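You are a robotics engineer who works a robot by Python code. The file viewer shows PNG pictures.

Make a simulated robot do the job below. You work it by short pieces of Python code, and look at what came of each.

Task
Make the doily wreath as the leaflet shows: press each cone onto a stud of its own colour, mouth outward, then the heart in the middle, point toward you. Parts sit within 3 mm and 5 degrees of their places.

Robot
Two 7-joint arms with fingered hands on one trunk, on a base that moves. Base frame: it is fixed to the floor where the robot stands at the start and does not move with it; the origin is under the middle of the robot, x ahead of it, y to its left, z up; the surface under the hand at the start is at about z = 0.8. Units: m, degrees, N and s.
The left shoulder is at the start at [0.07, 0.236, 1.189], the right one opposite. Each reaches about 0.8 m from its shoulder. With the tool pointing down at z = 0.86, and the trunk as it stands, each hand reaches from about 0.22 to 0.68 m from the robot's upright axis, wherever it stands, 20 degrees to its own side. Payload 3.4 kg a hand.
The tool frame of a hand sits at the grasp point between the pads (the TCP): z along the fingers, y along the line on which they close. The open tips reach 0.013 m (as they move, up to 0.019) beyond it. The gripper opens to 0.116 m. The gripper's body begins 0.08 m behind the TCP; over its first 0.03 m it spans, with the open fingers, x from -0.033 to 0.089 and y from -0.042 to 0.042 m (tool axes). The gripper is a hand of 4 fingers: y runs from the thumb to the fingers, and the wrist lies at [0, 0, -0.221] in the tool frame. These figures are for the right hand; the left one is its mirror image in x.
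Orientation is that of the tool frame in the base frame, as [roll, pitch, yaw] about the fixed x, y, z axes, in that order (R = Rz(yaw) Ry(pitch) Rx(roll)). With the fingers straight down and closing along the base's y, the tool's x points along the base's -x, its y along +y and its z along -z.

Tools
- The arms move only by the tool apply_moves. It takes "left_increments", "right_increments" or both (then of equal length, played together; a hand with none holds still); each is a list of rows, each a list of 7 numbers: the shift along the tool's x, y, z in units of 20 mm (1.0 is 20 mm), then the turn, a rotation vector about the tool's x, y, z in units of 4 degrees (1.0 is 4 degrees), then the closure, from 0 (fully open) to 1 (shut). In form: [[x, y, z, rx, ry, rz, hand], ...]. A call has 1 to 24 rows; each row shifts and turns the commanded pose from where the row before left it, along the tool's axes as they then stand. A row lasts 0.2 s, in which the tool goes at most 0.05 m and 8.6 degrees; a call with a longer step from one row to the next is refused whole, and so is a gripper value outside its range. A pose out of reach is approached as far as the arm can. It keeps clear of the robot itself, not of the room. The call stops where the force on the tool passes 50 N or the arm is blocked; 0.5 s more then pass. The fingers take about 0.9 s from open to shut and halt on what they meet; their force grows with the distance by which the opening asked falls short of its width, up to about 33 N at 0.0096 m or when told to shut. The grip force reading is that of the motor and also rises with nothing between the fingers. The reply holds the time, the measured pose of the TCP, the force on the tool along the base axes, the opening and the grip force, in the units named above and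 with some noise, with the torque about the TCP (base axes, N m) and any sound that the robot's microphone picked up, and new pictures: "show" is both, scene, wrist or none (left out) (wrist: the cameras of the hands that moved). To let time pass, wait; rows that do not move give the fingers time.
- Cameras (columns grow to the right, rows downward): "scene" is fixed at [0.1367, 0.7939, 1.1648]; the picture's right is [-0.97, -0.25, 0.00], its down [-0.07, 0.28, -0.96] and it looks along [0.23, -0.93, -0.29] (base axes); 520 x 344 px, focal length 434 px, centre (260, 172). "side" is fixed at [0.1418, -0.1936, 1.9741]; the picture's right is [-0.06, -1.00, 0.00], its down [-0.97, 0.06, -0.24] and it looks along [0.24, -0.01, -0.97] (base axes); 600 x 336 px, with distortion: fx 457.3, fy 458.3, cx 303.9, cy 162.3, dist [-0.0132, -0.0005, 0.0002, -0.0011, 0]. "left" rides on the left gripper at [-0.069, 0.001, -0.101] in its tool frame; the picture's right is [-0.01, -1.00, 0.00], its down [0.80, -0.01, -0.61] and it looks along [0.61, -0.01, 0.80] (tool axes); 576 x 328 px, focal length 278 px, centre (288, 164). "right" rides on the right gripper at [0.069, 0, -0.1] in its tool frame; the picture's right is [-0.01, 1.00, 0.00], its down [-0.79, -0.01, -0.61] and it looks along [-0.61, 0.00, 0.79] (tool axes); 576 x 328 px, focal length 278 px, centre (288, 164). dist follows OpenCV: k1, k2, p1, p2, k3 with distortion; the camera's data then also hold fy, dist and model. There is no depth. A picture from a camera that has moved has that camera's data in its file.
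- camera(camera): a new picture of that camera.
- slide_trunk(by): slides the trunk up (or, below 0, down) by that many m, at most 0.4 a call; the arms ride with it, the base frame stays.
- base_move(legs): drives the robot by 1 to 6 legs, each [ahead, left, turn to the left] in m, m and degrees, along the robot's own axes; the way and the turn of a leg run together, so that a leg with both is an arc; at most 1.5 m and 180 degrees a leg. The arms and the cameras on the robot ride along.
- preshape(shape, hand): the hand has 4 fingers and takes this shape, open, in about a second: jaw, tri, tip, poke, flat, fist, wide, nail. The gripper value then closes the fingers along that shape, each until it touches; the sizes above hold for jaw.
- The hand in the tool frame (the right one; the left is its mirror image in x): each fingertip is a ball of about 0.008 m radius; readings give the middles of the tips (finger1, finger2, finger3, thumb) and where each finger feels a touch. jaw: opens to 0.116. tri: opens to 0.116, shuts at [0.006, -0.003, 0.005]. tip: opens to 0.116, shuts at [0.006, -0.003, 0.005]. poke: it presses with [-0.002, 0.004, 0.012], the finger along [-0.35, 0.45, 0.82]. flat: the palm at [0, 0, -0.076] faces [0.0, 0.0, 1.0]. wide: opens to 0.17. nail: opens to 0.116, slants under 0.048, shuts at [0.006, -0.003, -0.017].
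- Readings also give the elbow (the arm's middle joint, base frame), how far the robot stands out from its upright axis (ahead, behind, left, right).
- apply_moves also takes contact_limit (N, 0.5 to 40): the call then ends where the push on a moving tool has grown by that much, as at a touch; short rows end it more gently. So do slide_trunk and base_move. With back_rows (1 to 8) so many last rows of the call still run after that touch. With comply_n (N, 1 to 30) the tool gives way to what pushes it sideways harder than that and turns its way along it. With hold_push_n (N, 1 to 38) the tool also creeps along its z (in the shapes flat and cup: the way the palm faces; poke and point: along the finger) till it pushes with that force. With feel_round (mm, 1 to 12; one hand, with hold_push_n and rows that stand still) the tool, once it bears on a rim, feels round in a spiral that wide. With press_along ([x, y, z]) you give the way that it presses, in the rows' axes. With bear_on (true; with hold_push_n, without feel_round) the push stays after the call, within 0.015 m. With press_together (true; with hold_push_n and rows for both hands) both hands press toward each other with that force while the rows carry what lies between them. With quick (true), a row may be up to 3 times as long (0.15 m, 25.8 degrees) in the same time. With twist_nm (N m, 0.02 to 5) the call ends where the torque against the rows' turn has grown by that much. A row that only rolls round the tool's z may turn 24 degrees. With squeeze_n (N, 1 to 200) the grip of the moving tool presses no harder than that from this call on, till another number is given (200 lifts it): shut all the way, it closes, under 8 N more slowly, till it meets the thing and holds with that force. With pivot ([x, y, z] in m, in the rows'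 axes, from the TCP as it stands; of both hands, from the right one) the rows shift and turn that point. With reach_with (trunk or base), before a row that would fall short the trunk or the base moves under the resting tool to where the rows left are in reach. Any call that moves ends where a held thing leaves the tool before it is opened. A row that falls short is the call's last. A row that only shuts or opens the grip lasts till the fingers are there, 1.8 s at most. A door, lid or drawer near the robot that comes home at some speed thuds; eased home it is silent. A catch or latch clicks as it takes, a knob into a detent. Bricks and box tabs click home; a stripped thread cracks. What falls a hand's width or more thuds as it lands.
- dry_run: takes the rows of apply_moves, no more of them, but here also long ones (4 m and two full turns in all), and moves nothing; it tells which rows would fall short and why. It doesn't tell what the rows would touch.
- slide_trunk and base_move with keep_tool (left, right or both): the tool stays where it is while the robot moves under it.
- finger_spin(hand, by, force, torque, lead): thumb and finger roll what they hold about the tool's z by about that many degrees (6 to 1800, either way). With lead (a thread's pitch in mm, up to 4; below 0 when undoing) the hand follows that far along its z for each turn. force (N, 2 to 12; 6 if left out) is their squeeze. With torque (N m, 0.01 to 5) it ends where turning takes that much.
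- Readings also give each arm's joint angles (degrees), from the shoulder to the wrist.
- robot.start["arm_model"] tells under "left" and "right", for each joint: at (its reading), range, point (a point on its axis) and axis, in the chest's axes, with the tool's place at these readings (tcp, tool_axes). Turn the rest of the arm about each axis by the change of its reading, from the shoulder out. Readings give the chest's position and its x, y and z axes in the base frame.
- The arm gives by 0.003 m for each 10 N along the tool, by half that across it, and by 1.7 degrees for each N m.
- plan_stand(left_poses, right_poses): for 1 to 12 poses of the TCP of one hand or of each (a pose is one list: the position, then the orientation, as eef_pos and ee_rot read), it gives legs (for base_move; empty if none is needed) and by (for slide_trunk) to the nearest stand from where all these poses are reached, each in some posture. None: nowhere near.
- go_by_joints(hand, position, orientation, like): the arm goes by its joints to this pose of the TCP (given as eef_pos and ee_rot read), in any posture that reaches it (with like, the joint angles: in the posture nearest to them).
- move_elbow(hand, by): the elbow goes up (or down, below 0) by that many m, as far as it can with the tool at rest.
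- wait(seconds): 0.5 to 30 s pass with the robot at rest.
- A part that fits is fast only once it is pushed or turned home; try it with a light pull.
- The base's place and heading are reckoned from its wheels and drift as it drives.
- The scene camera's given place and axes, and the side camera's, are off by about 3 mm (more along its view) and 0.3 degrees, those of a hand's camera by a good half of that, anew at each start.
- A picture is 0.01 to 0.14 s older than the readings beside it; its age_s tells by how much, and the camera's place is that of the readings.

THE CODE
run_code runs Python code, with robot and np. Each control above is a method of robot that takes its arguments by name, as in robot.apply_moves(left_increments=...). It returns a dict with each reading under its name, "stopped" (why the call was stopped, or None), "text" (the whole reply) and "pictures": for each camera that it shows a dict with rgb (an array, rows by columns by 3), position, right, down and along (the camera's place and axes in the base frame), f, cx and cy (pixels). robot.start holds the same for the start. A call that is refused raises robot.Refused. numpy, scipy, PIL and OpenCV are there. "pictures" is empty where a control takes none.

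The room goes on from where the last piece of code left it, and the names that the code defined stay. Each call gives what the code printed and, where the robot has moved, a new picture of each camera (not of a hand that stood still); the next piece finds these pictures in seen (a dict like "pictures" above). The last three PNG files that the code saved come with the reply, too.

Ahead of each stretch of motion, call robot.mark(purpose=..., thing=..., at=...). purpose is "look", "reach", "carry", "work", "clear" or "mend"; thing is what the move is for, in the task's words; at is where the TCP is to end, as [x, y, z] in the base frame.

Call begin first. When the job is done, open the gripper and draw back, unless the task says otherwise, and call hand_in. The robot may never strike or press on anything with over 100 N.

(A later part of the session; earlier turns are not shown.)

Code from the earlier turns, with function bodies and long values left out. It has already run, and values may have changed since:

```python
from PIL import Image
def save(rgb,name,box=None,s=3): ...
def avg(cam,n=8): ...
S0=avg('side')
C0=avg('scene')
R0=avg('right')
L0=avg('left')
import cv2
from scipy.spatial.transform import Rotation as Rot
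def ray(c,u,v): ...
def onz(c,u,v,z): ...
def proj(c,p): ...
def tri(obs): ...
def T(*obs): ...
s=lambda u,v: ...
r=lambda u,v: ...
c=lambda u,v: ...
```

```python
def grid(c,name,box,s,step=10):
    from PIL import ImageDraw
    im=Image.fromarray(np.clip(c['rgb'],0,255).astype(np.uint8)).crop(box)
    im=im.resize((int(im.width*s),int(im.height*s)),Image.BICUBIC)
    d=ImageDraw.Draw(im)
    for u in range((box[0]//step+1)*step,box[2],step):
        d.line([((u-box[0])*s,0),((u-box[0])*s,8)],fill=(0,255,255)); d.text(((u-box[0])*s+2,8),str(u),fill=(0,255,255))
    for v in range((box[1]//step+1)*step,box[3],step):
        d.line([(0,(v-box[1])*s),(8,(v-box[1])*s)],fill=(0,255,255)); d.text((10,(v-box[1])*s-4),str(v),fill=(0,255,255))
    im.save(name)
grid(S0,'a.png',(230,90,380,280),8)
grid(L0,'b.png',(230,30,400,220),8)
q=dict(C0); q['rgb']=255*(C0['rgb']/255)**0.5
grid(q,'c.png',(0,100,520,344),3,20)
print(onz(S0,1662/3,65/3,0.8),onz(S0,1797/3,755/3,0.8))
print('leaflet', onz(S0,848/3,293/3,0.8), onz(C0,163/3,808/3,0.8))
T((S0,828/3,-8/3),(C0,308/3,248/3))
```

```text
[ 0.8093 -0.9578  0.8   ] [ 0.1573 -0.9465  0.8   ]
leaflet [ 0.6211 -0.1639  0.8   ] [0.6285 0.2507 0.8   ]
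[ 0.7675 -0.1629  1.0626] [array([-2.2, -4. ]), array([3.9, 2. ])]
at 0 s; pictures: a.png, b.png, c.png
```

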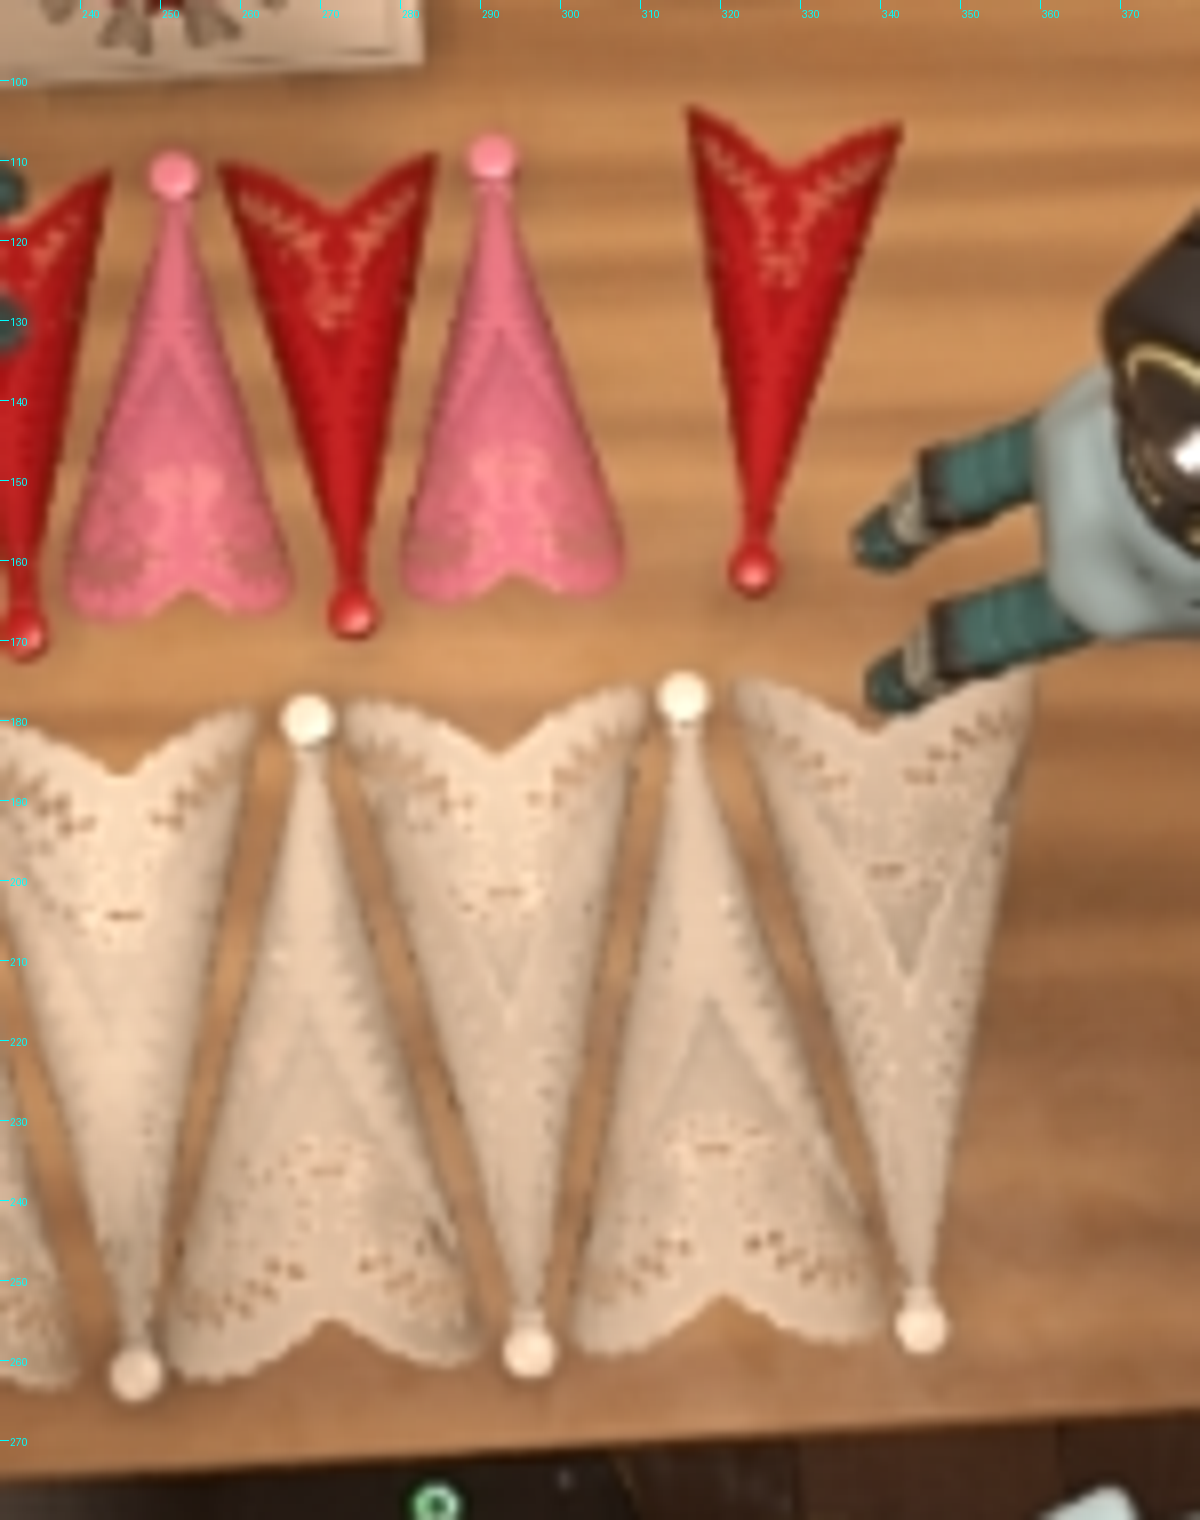

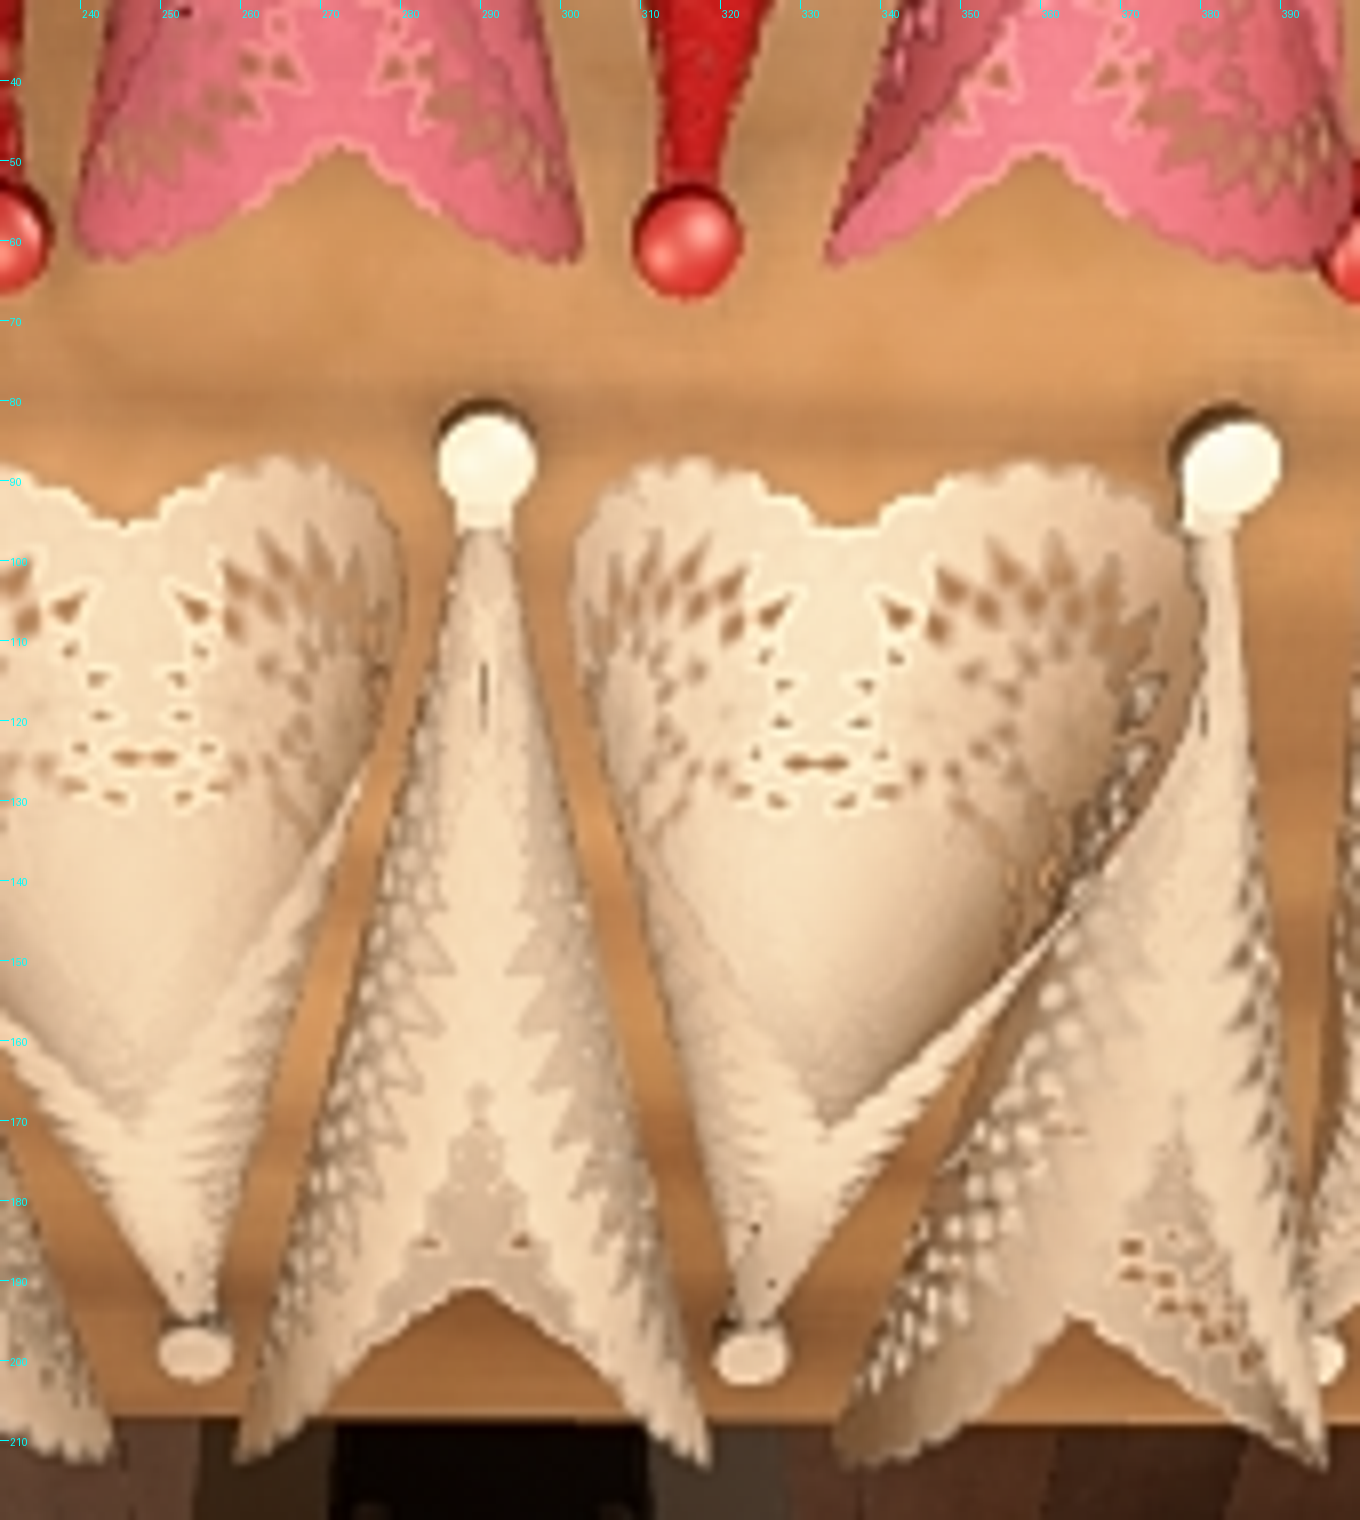

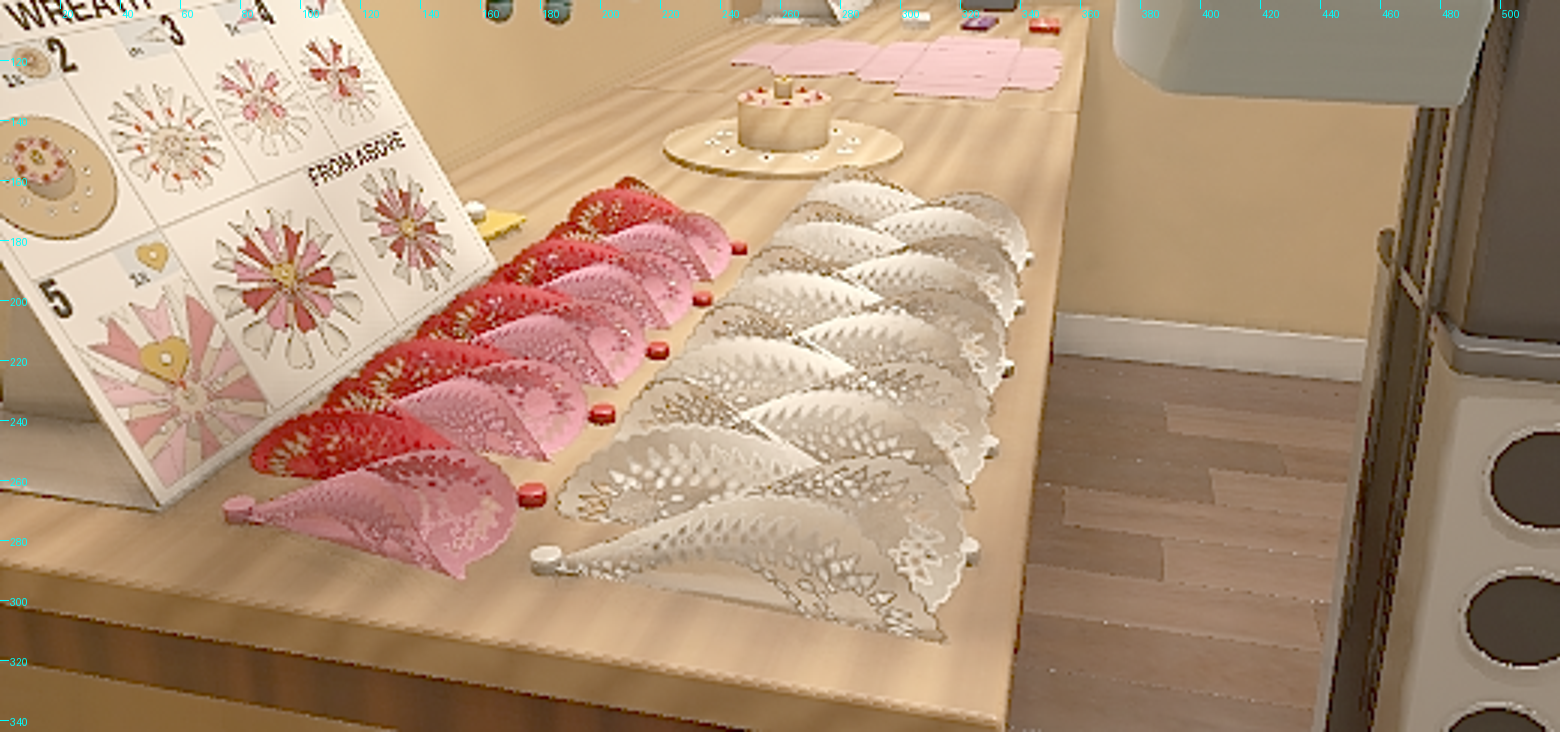

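```python
AM=robot.start['arm_model']
def fk(q,hand='left',full=False):
    m=AM[hand]; R=np.eye(3); t=np.zeros(3); pts=[]; axs=[]
    for i in range(7):
        a=np.array(m['axis'][i]); a=a/np.linalg.norm(a); p=np.array(m['point'][i])
        pts.append(R@p+t); axs.append(R@a)
        Ri=Rot.from_rotvec(a*np.radians(q[i]-m['at'][i])).as_matrix()
        t=R@(p-Ri@p)+t; R=R@Ri
    P=R@np.array(m['tcp'])+t; Q=R@np.array(m['tool_axes']).T
    return (P,Q,np.array(pts),np.array(axs)) if full else (P,Q)
m=AM['left']; pts=np.array(m['point'])
print(np.linalg.norm(pts[3]-pts[1]),np.linalg.norm(pts[5]-pts[3]))
q=np.array(m['at']); 
for e in (2,10,20,40,90,144):
    q[3]=e; P,Q,pp,aa=fk(q,full=True); print(e,np.linalg.norm(pp[5]-pp[1]))
def Rdown(psi):
    # tool pointing down; psi = heading (deg) of the tool's -x (the left camera's side)
    c,s=np.cos(np.radians(psi)),np.sin(np.radians(psi))
    return np.array([[-c,-s,0],[-s,c,0],[0,0,-1.]])
def eul(R): return Rot.from_matrix(R).as_euler('xyz',degrees=True)
def mat(e): return Rot.from_euler('xyz',e,degrees=True).as_matrix()
print(eul(Rdown(0)))
def pose(p,psi): return list(map(float,p))+list(map(float,eul(Rdown(psi))))
CEN=np.array([0.491,-0.650])
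def stud(r,a,z): return np.array([CEN[0]+r*np.cos(np.radians(a)),CEN[1]+r*np.sin(np.radians(a)),z])
print(robot.plan_stand(left_poses=[pose(stud(0.082,a,0.815),0) for a in range(18,360,36)]))
print(robot.plan_stand(left_poses=[pose(stud(0.082,a,0.815),0) for a in (-18,-54,-90,-126,18)]+[pose([0.187,-0.30,0.81],0),pose([0.392,-0.238,0.81],0),pose([0.187,-0.177,0.81],0),pose([0.392,-0.115,0.81],0),pose([0.187,-0.054,0.81],0),pose([0.392,0.008,0.81],0)]))
```

```text
0.2750993093411905 0.30484794570408374
2 0.578021911437076
10 0.5799069752427185
20 0.5783010016079984
40 0.5619666062929444
90 0.4490296551933995
144 0.23447592811395024
[180.   0. 180.]
{'stopped': None, 'text': 'legs: [[0.15, -0.6, 0.0], [0.0, 0.0, -15.0]]\nby: 0.0', 'legs': [[0.15, -0.6, 0.0], [0.0, 0.0, -15.0]], 'by': 0.0, 'pictures': {}}
{'stopped': None, 'text': 'legs: [[0.15, -0.6, 0.0], [0.0, 0.0, -15.0]]\nby: 0.1', 'legs': [[0.15, -0.6, 0.0], [0.0, 0.0, -15.0]], 'by': 0.1, 'pictures': {}}
at 0 s; pictures: scene, side
```

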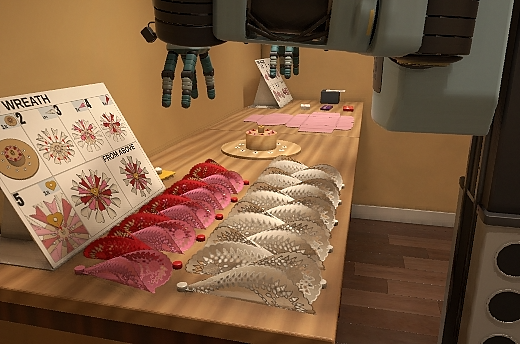

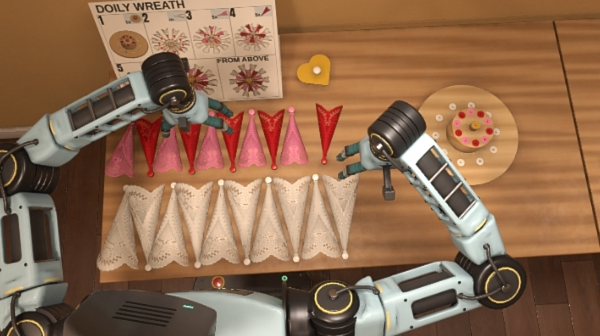

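```python
def ony(c,u,v,y):
    o,d=ray(c,u,v); return o+d*(y-o[1])/d[1]
for y in (0.225,0.232,0.238): print('W2 lobe tip',ony(C0,185.8,266.7,y))
for y in (0.205,0.215): print('W2 top',ony(C0,60+1000/6,220+130/6,y))
print('cap top/bottom',ony(C0,60+732/6,220+385/6,0.254),ony(C0,60+732/6,220+432/6,0.254+0.0075))
T((S0,230+365/8,90+705/8),(L0,230+690/8,30+460/8))
robot.mark(purpose='reach',thing='white cone',at=[0.392,0.254,0.805])
r=robot.preshape(shape='tip',hand='left')
print(r['text'])
```

```text
W2 lobe tip [0.4023 0.225  0.822 ]
W2 lobe tip [0.399  0.232  0.8262]
W2 lobe tip [0.3962 0.238  0.8298]
W2 top [0.3397 0.205  0.8636]
W2 top [0.3363 0.215  0.8687]
cap top/bottom [0.3966 0.254  0.8084] [0.3938 0.2615 0.7998]
[ 0.3901 -0.0816  0.7718] [array([-19.,   6.]), array([36.9, -8.5])]
time: 0.9
left_eef_pos: [0.465, 0.0118, 1.0601]
left_ee_rot: [179.9, -0.1, -180.0]
left_contact_force: [0.2, 0.3, 0.3]
left_ft_torque: [-0.01, -0.05, -0.02]
left_finger_gap: 0.1158
left_grip_force: 0.2
left_shape: tip
left_fingertips: [[-0.0198, 0.0657, 0.0047], [0.0193, 0.0662, 0.004], [0.0186, -0.0663, 0.0043], [-0.0195, -0.0655, 0.0054]]
left_joint angles: [92.6, 15.7, -76.5, 86.5, -88.4, 104.3, -18.7]
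left_elbow: [0.342, 0.2831, 1.207]
right_eef_pos: [0.3485, -0.3462, 1.0879]
right_ee_rot: [179.9, -0.1, -180.0]
right_contact_force: [-0.7, -0.1, 0.6]
right_ft_torque: [-0.01, 0.01, 0.02]
right_finger_gap: 0.116
right_grip_force: 0.0
right_shape: jaw
right_fingertips: [[0.0188, 0.0658, 0.005], [-0.019, 0.0661, 0.0051], [-0.0191, -0.0654, 0.0052], [0.0191, -0.0662, 0.006]]
right_joint angles: [48.7, 82.0, -22.0, 124.3, -78.6, 115.1, 131.6]
right_elbow: [0.1243, -0.5061, 1.1769]
trunk travel left (down, up): [-0.696, 0.244]
robot x, y, heading: [0.0016, 0.002, 0.2]
stands out: [0.56, 0.263, 0.349, 0.576]
chest position: [0.0038, -0.0016, 1.1894]
chest axes: [[1.0, 0.0, -0.0025], [0.0, 1.0, 0.0013], [0.0025, -0.0013, 1.0]]
at 1 s; pictures: scene, side
```

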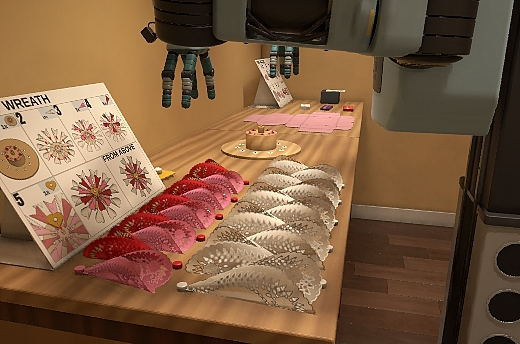

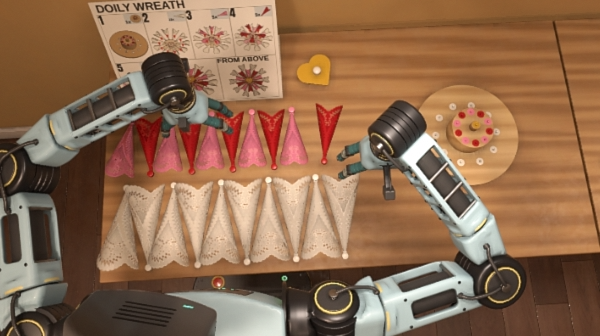

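```python
from scipy.spatial.transform import Slerp
ST={'r':r,'g':0.0}
LOG=[]
def upd(r):
    ST['r']=r; return r
def cur():
    r=ST['r']; return np.array(r['left_eef_pos'],float),mat(r['left_ee_rot'])
def rows_from(poses,p0=None,R0=None):
    if p0 is None: p0,R0=cur()
    rows=[]
    for p,R,g in poses:
        d=R0.T@(np.asarray(p)-p0)/0.02
        w=Rot.from_matrix(R0.T@R).as_rotvec(degrees=True)/4
        rows.append([float(x) for x in list(d)+list(w)+[g]])
        p0,R0=np.asarray(p),R
    return rows
def psi_of(R): return np.degrees(np.arctan2(-R[1,0],-R[0,0]))
def brief(r):
    print('t',r['time'],'stop',r['stopped'],'pos',np.array(r['left_eef_pos']),'rot',r['left_ee_rot'],'psi %.1f'%psi_of(mat(r['left_ee_rot'])),'F',r['left_contact_force'],'T',r['left_ft_torque'],'gap',r['left_finger_gap'],'grip',r['left_grip_force'])
    print('  tips',r['left_fingertips'],'q',r['left_joint angles'],'chest',r['chest position'])
    known=('time','left_','right_','trunk','robot x','stands','chest')
    for l in r['text'].split('\n'):
        if not l.startswith(known) or 'touch' in l: print('  >>',l)
def line(p1,psi1,g1=None,n=None,step=0.04,p0=None,R0=None,g0=None):
    if p0 is None: p0,R0=cur()
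    g0=ST['g'] if g0 is None else g0
    g1=g0 if g1 is None else g1
    R1=Rdown(psi1) if np.isscalar(psi1) else psi1
    ang=Rot.from_matrix(R0.T@R1).magnitude()*57.3
    if n is None: n=int(np.ceil(max(np.linalg.norm(np.array(p1)-p0)/step*1.3,ang/8*1.3,1)))
    sl=Slerp([0,1],Rot.from_matrix([R0,R1]))
    out=[]
    for i in range(1,n+1):
        t=i/n; s=0.5*t+0.5*(3*t*t-2*t**3)
        out.append((p0+(np.array(p1)-p0)*s,sl(s).as_matrix(),g0+(g1-g0)*s))
    return out
def play(poses,show=None,quiet=False,**kw):
    rows=rows_from(poses)
    if show: kw['show']=show
    r=upd(robot.apply_moves(left_increments=rows,**kw)); ST['g']=poses[-1][2]
    LOG.append(r)
    if not quiet: brief(r)
    return r
def dry(poses):
    return robot.dry_run(left_increments=rows_from(poses))['text']
ps=line([0.395,0.257,0.94],30,0.76)
print(dry(ps))
play(ps)
```

```text
every row is in reach
left fingertips at the last pose, as now bent (base frame): [[0.377, 0.326, 0.936], [0.344, 0.307, 0.936], [0.41, 0.192, 0.937], [0.443, 0.211, 0.937]]
t 4.3 stop None pos [0.3936 0.258  0.9411] rot [-179.7, 0.2, -150.2] psi 29.8 F [0.3, 0.3, -0.2] T [0.01, -0.02, 0.02] gap 0.0277 grip 0.1
  tips [[-0.0185, 0.0221, 0.0042], [0.0192, 0.0226, 0.0042], [0.0187, -0.0225, 0.0052], [-0.0189, -0.0219, 0.0047]] q [79.4, 70.8, -83.5, 124.1, -95.0, 88.6, -7.0] chest [0.002, -0.0006, 1.1888]
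  >> left joints allow a turn about the tool's z of: [160.0, -180.0]
at 4 s; pictures: scene, left, side
```

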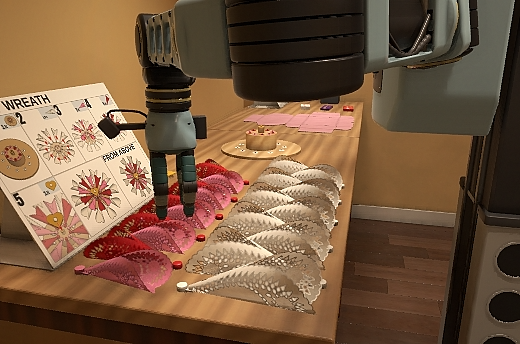

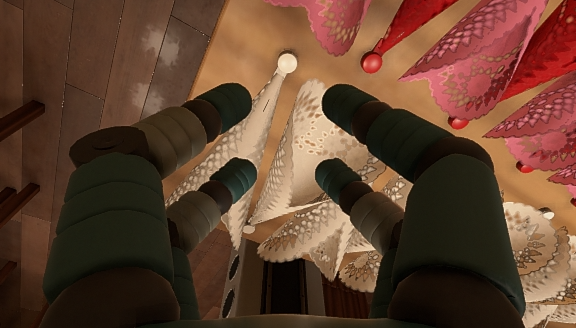

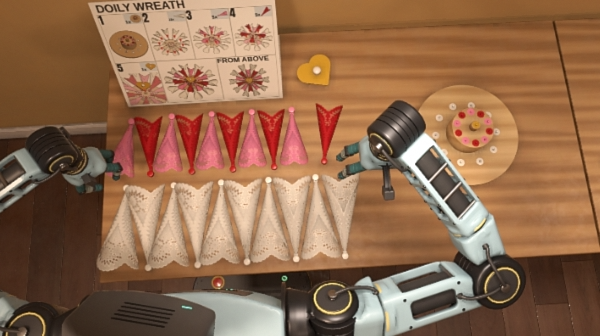

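```python
L1=avg('left',4); C1=avg('scene',4); S1=avg('side',6)
def gam(c,g=0.6):
    q=dict(c); q['rgb']=255*(np.asarray(c['rgb'],float)/255)**g; return q
grid(gam(L1),'a.png',(140,20,440,260),5)
grid(gam(C1),'b.png',(90,90,330,320),6)
grid(S1,'c.png',(80,0,300,280),5)
```

```text
at 4 s; pictures: a.png, b.png, c.png
```

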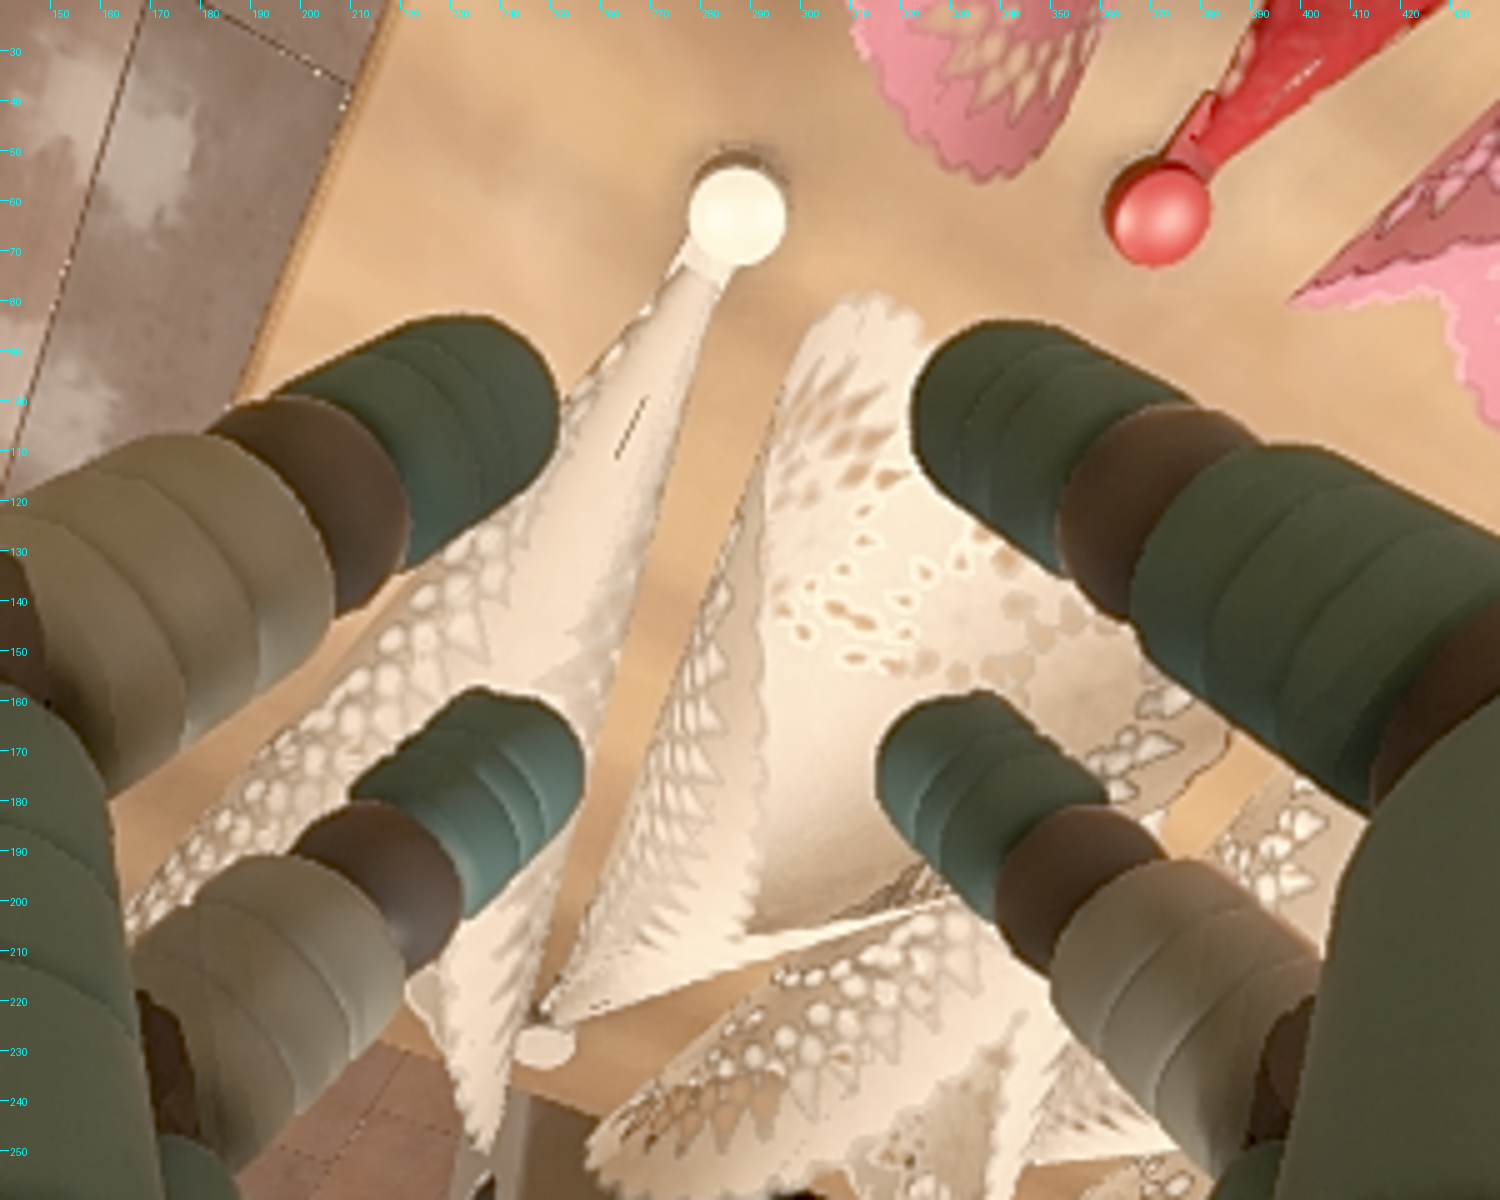

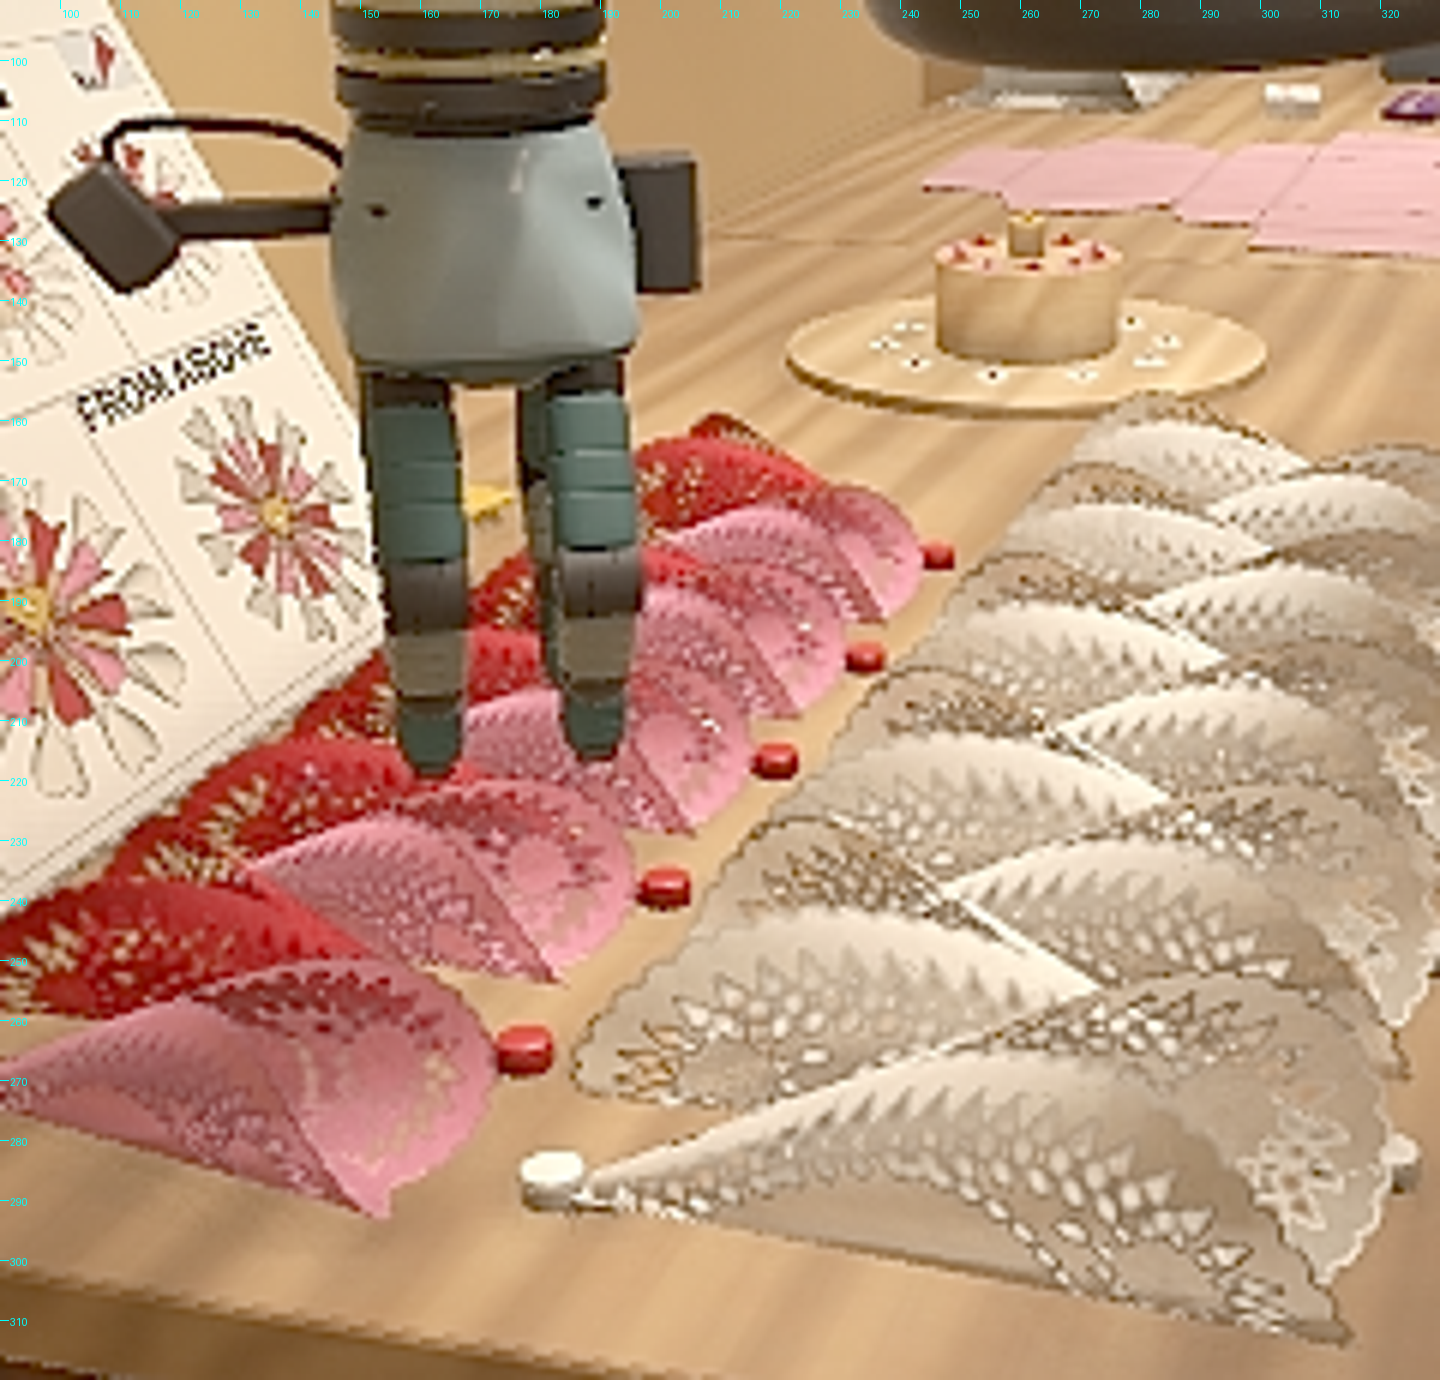

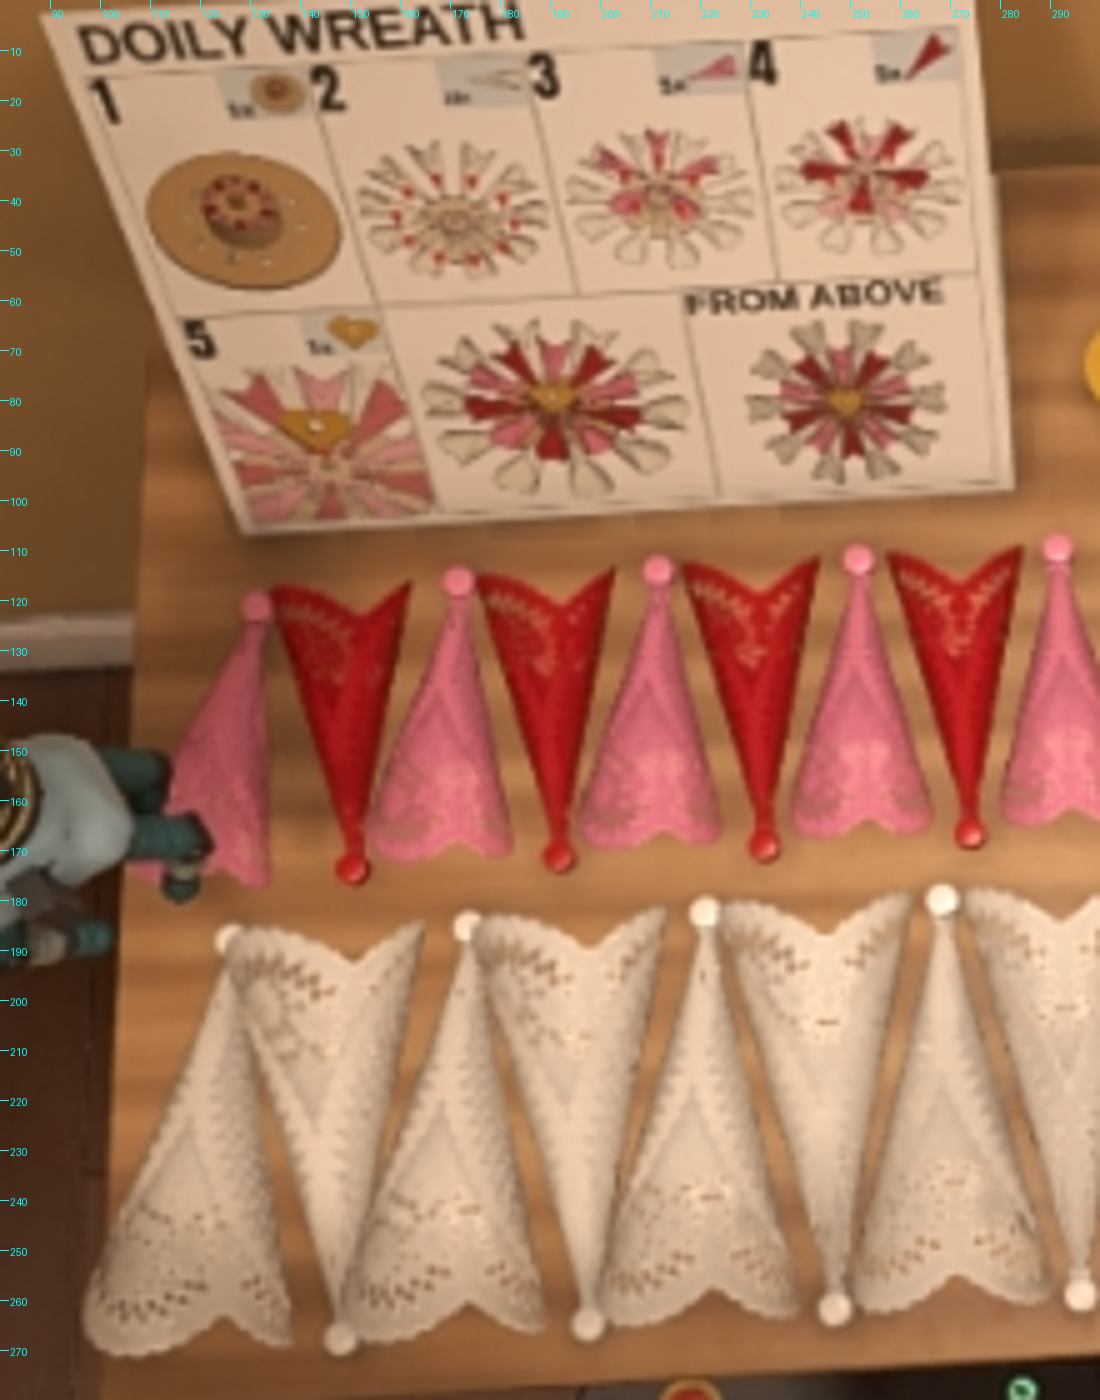

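```python
from PIL import ImageDraw
def cone_pts(cap,ang,L,kw,kh,s0=-2e-3,z0=0.8005):
    # returns generator lines and rim of a heart-rolled cone
    ph=np.radians([0,15,30,45,60,75,90,110,130,150,165,180])
    fr=np.array([0.905,0.94,0.975,0.995,1.0,0.99,0.97,0.93,0.86,0.76,0.66,0.54])
    a=np.radians(ang); u=np.array([np.cos(a),np.sin(a),0]); v=np.array([-np.sin(a),np.cos(a),0])
    out=[]
    for sg in (1,-1):
        s=L*fr
        P=np.array([cap[0],cap[1],z0])+np.outer(s,u)+np.outer(sg*kw*(s-s0)*np.sin(ph),v)+np.outer(kh*(s-s0)*(1-np.cos(ph)),[0,0,1])
        out.append(P)
    return out
def overlay(c,name,box,s,curves,pts=()):
    im=Image.fromarray(np.clip(c['rgb'],0,255).astype(np.uint8)).crop(box)
    im=im.resize((int(im.width*s),int(im.height*s)),Image.BICUBIC); d=ImageDraw.Draw(im)
    for P in curves:
        q=(proj(c,P)-box[:2])*s; d.line([tuple(x) for x in q],fill=(0,255,255),width=1)
    for P in pts:
        q=(proj(c,P)-box[:2])*s; d.line([(q[0]-6,q[1]),(q[0]+6,q[1])],fill=(0,255,0)); d.line([(q[0],q[1]-6),(q[0],q[1]+6)],fill=(0,255,0))
    im.save(name)
W1,e=tri([(L1,287.3,63.0),(S1,126.2,187.7),(C1,182.0,284.2)]); print(W1,e)
print(onz(L1,287.3,63.0,0.8085), onz(L1,249,229.5,0.8085), onz(L1,372,62.8,0.8085))
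print(onz(L0,290.6,87.5,0.8085),onz(L0,384,88.4,0.8085),onz(L0,197.4,87.2,0.8085),onz(L0,254.3,199.3,0.8085),onz(L0,323.8,199.7,0.8085))
cv=[]
for cap,ang in (((0.392,0.254),180),((0.187,0.1925),0),((0.392,0.131),180),((0.187,0.069),0),((0.392,0.008),180),((0.187,-0.054),0)):
    cv+=cone_pts(cap,ang,0.207,0.235,0.19)
overlay(gam(L1),'a.png',(140,20,440,260),5,cv)
overlay(gam(C1),'b.png',(160,200,340,320),8,cv)
overlay(L0,'c.png',(170,60,400,230),6,cv)
```

```text
[0.3932 0.2549 0.8095] [array([ 2.4, -2.4]), array([-0.9, -0. ]), array([ 1.8, -0.1])]
[0.3902 0.2554 0.8085] [0.1849 0.1924 0.8085] [0.4254 0.1953 0.8085]
[0.3915 0.0076 0.8085] [ 0.3914 -0.1154  0.8085] [0.3908 0.1301 0.8085] [0.186  0.0686 0.8085] [ 0.1862 -0.054   0.8085]
at 4 s; pictures: a.png, b.png, c.png
```

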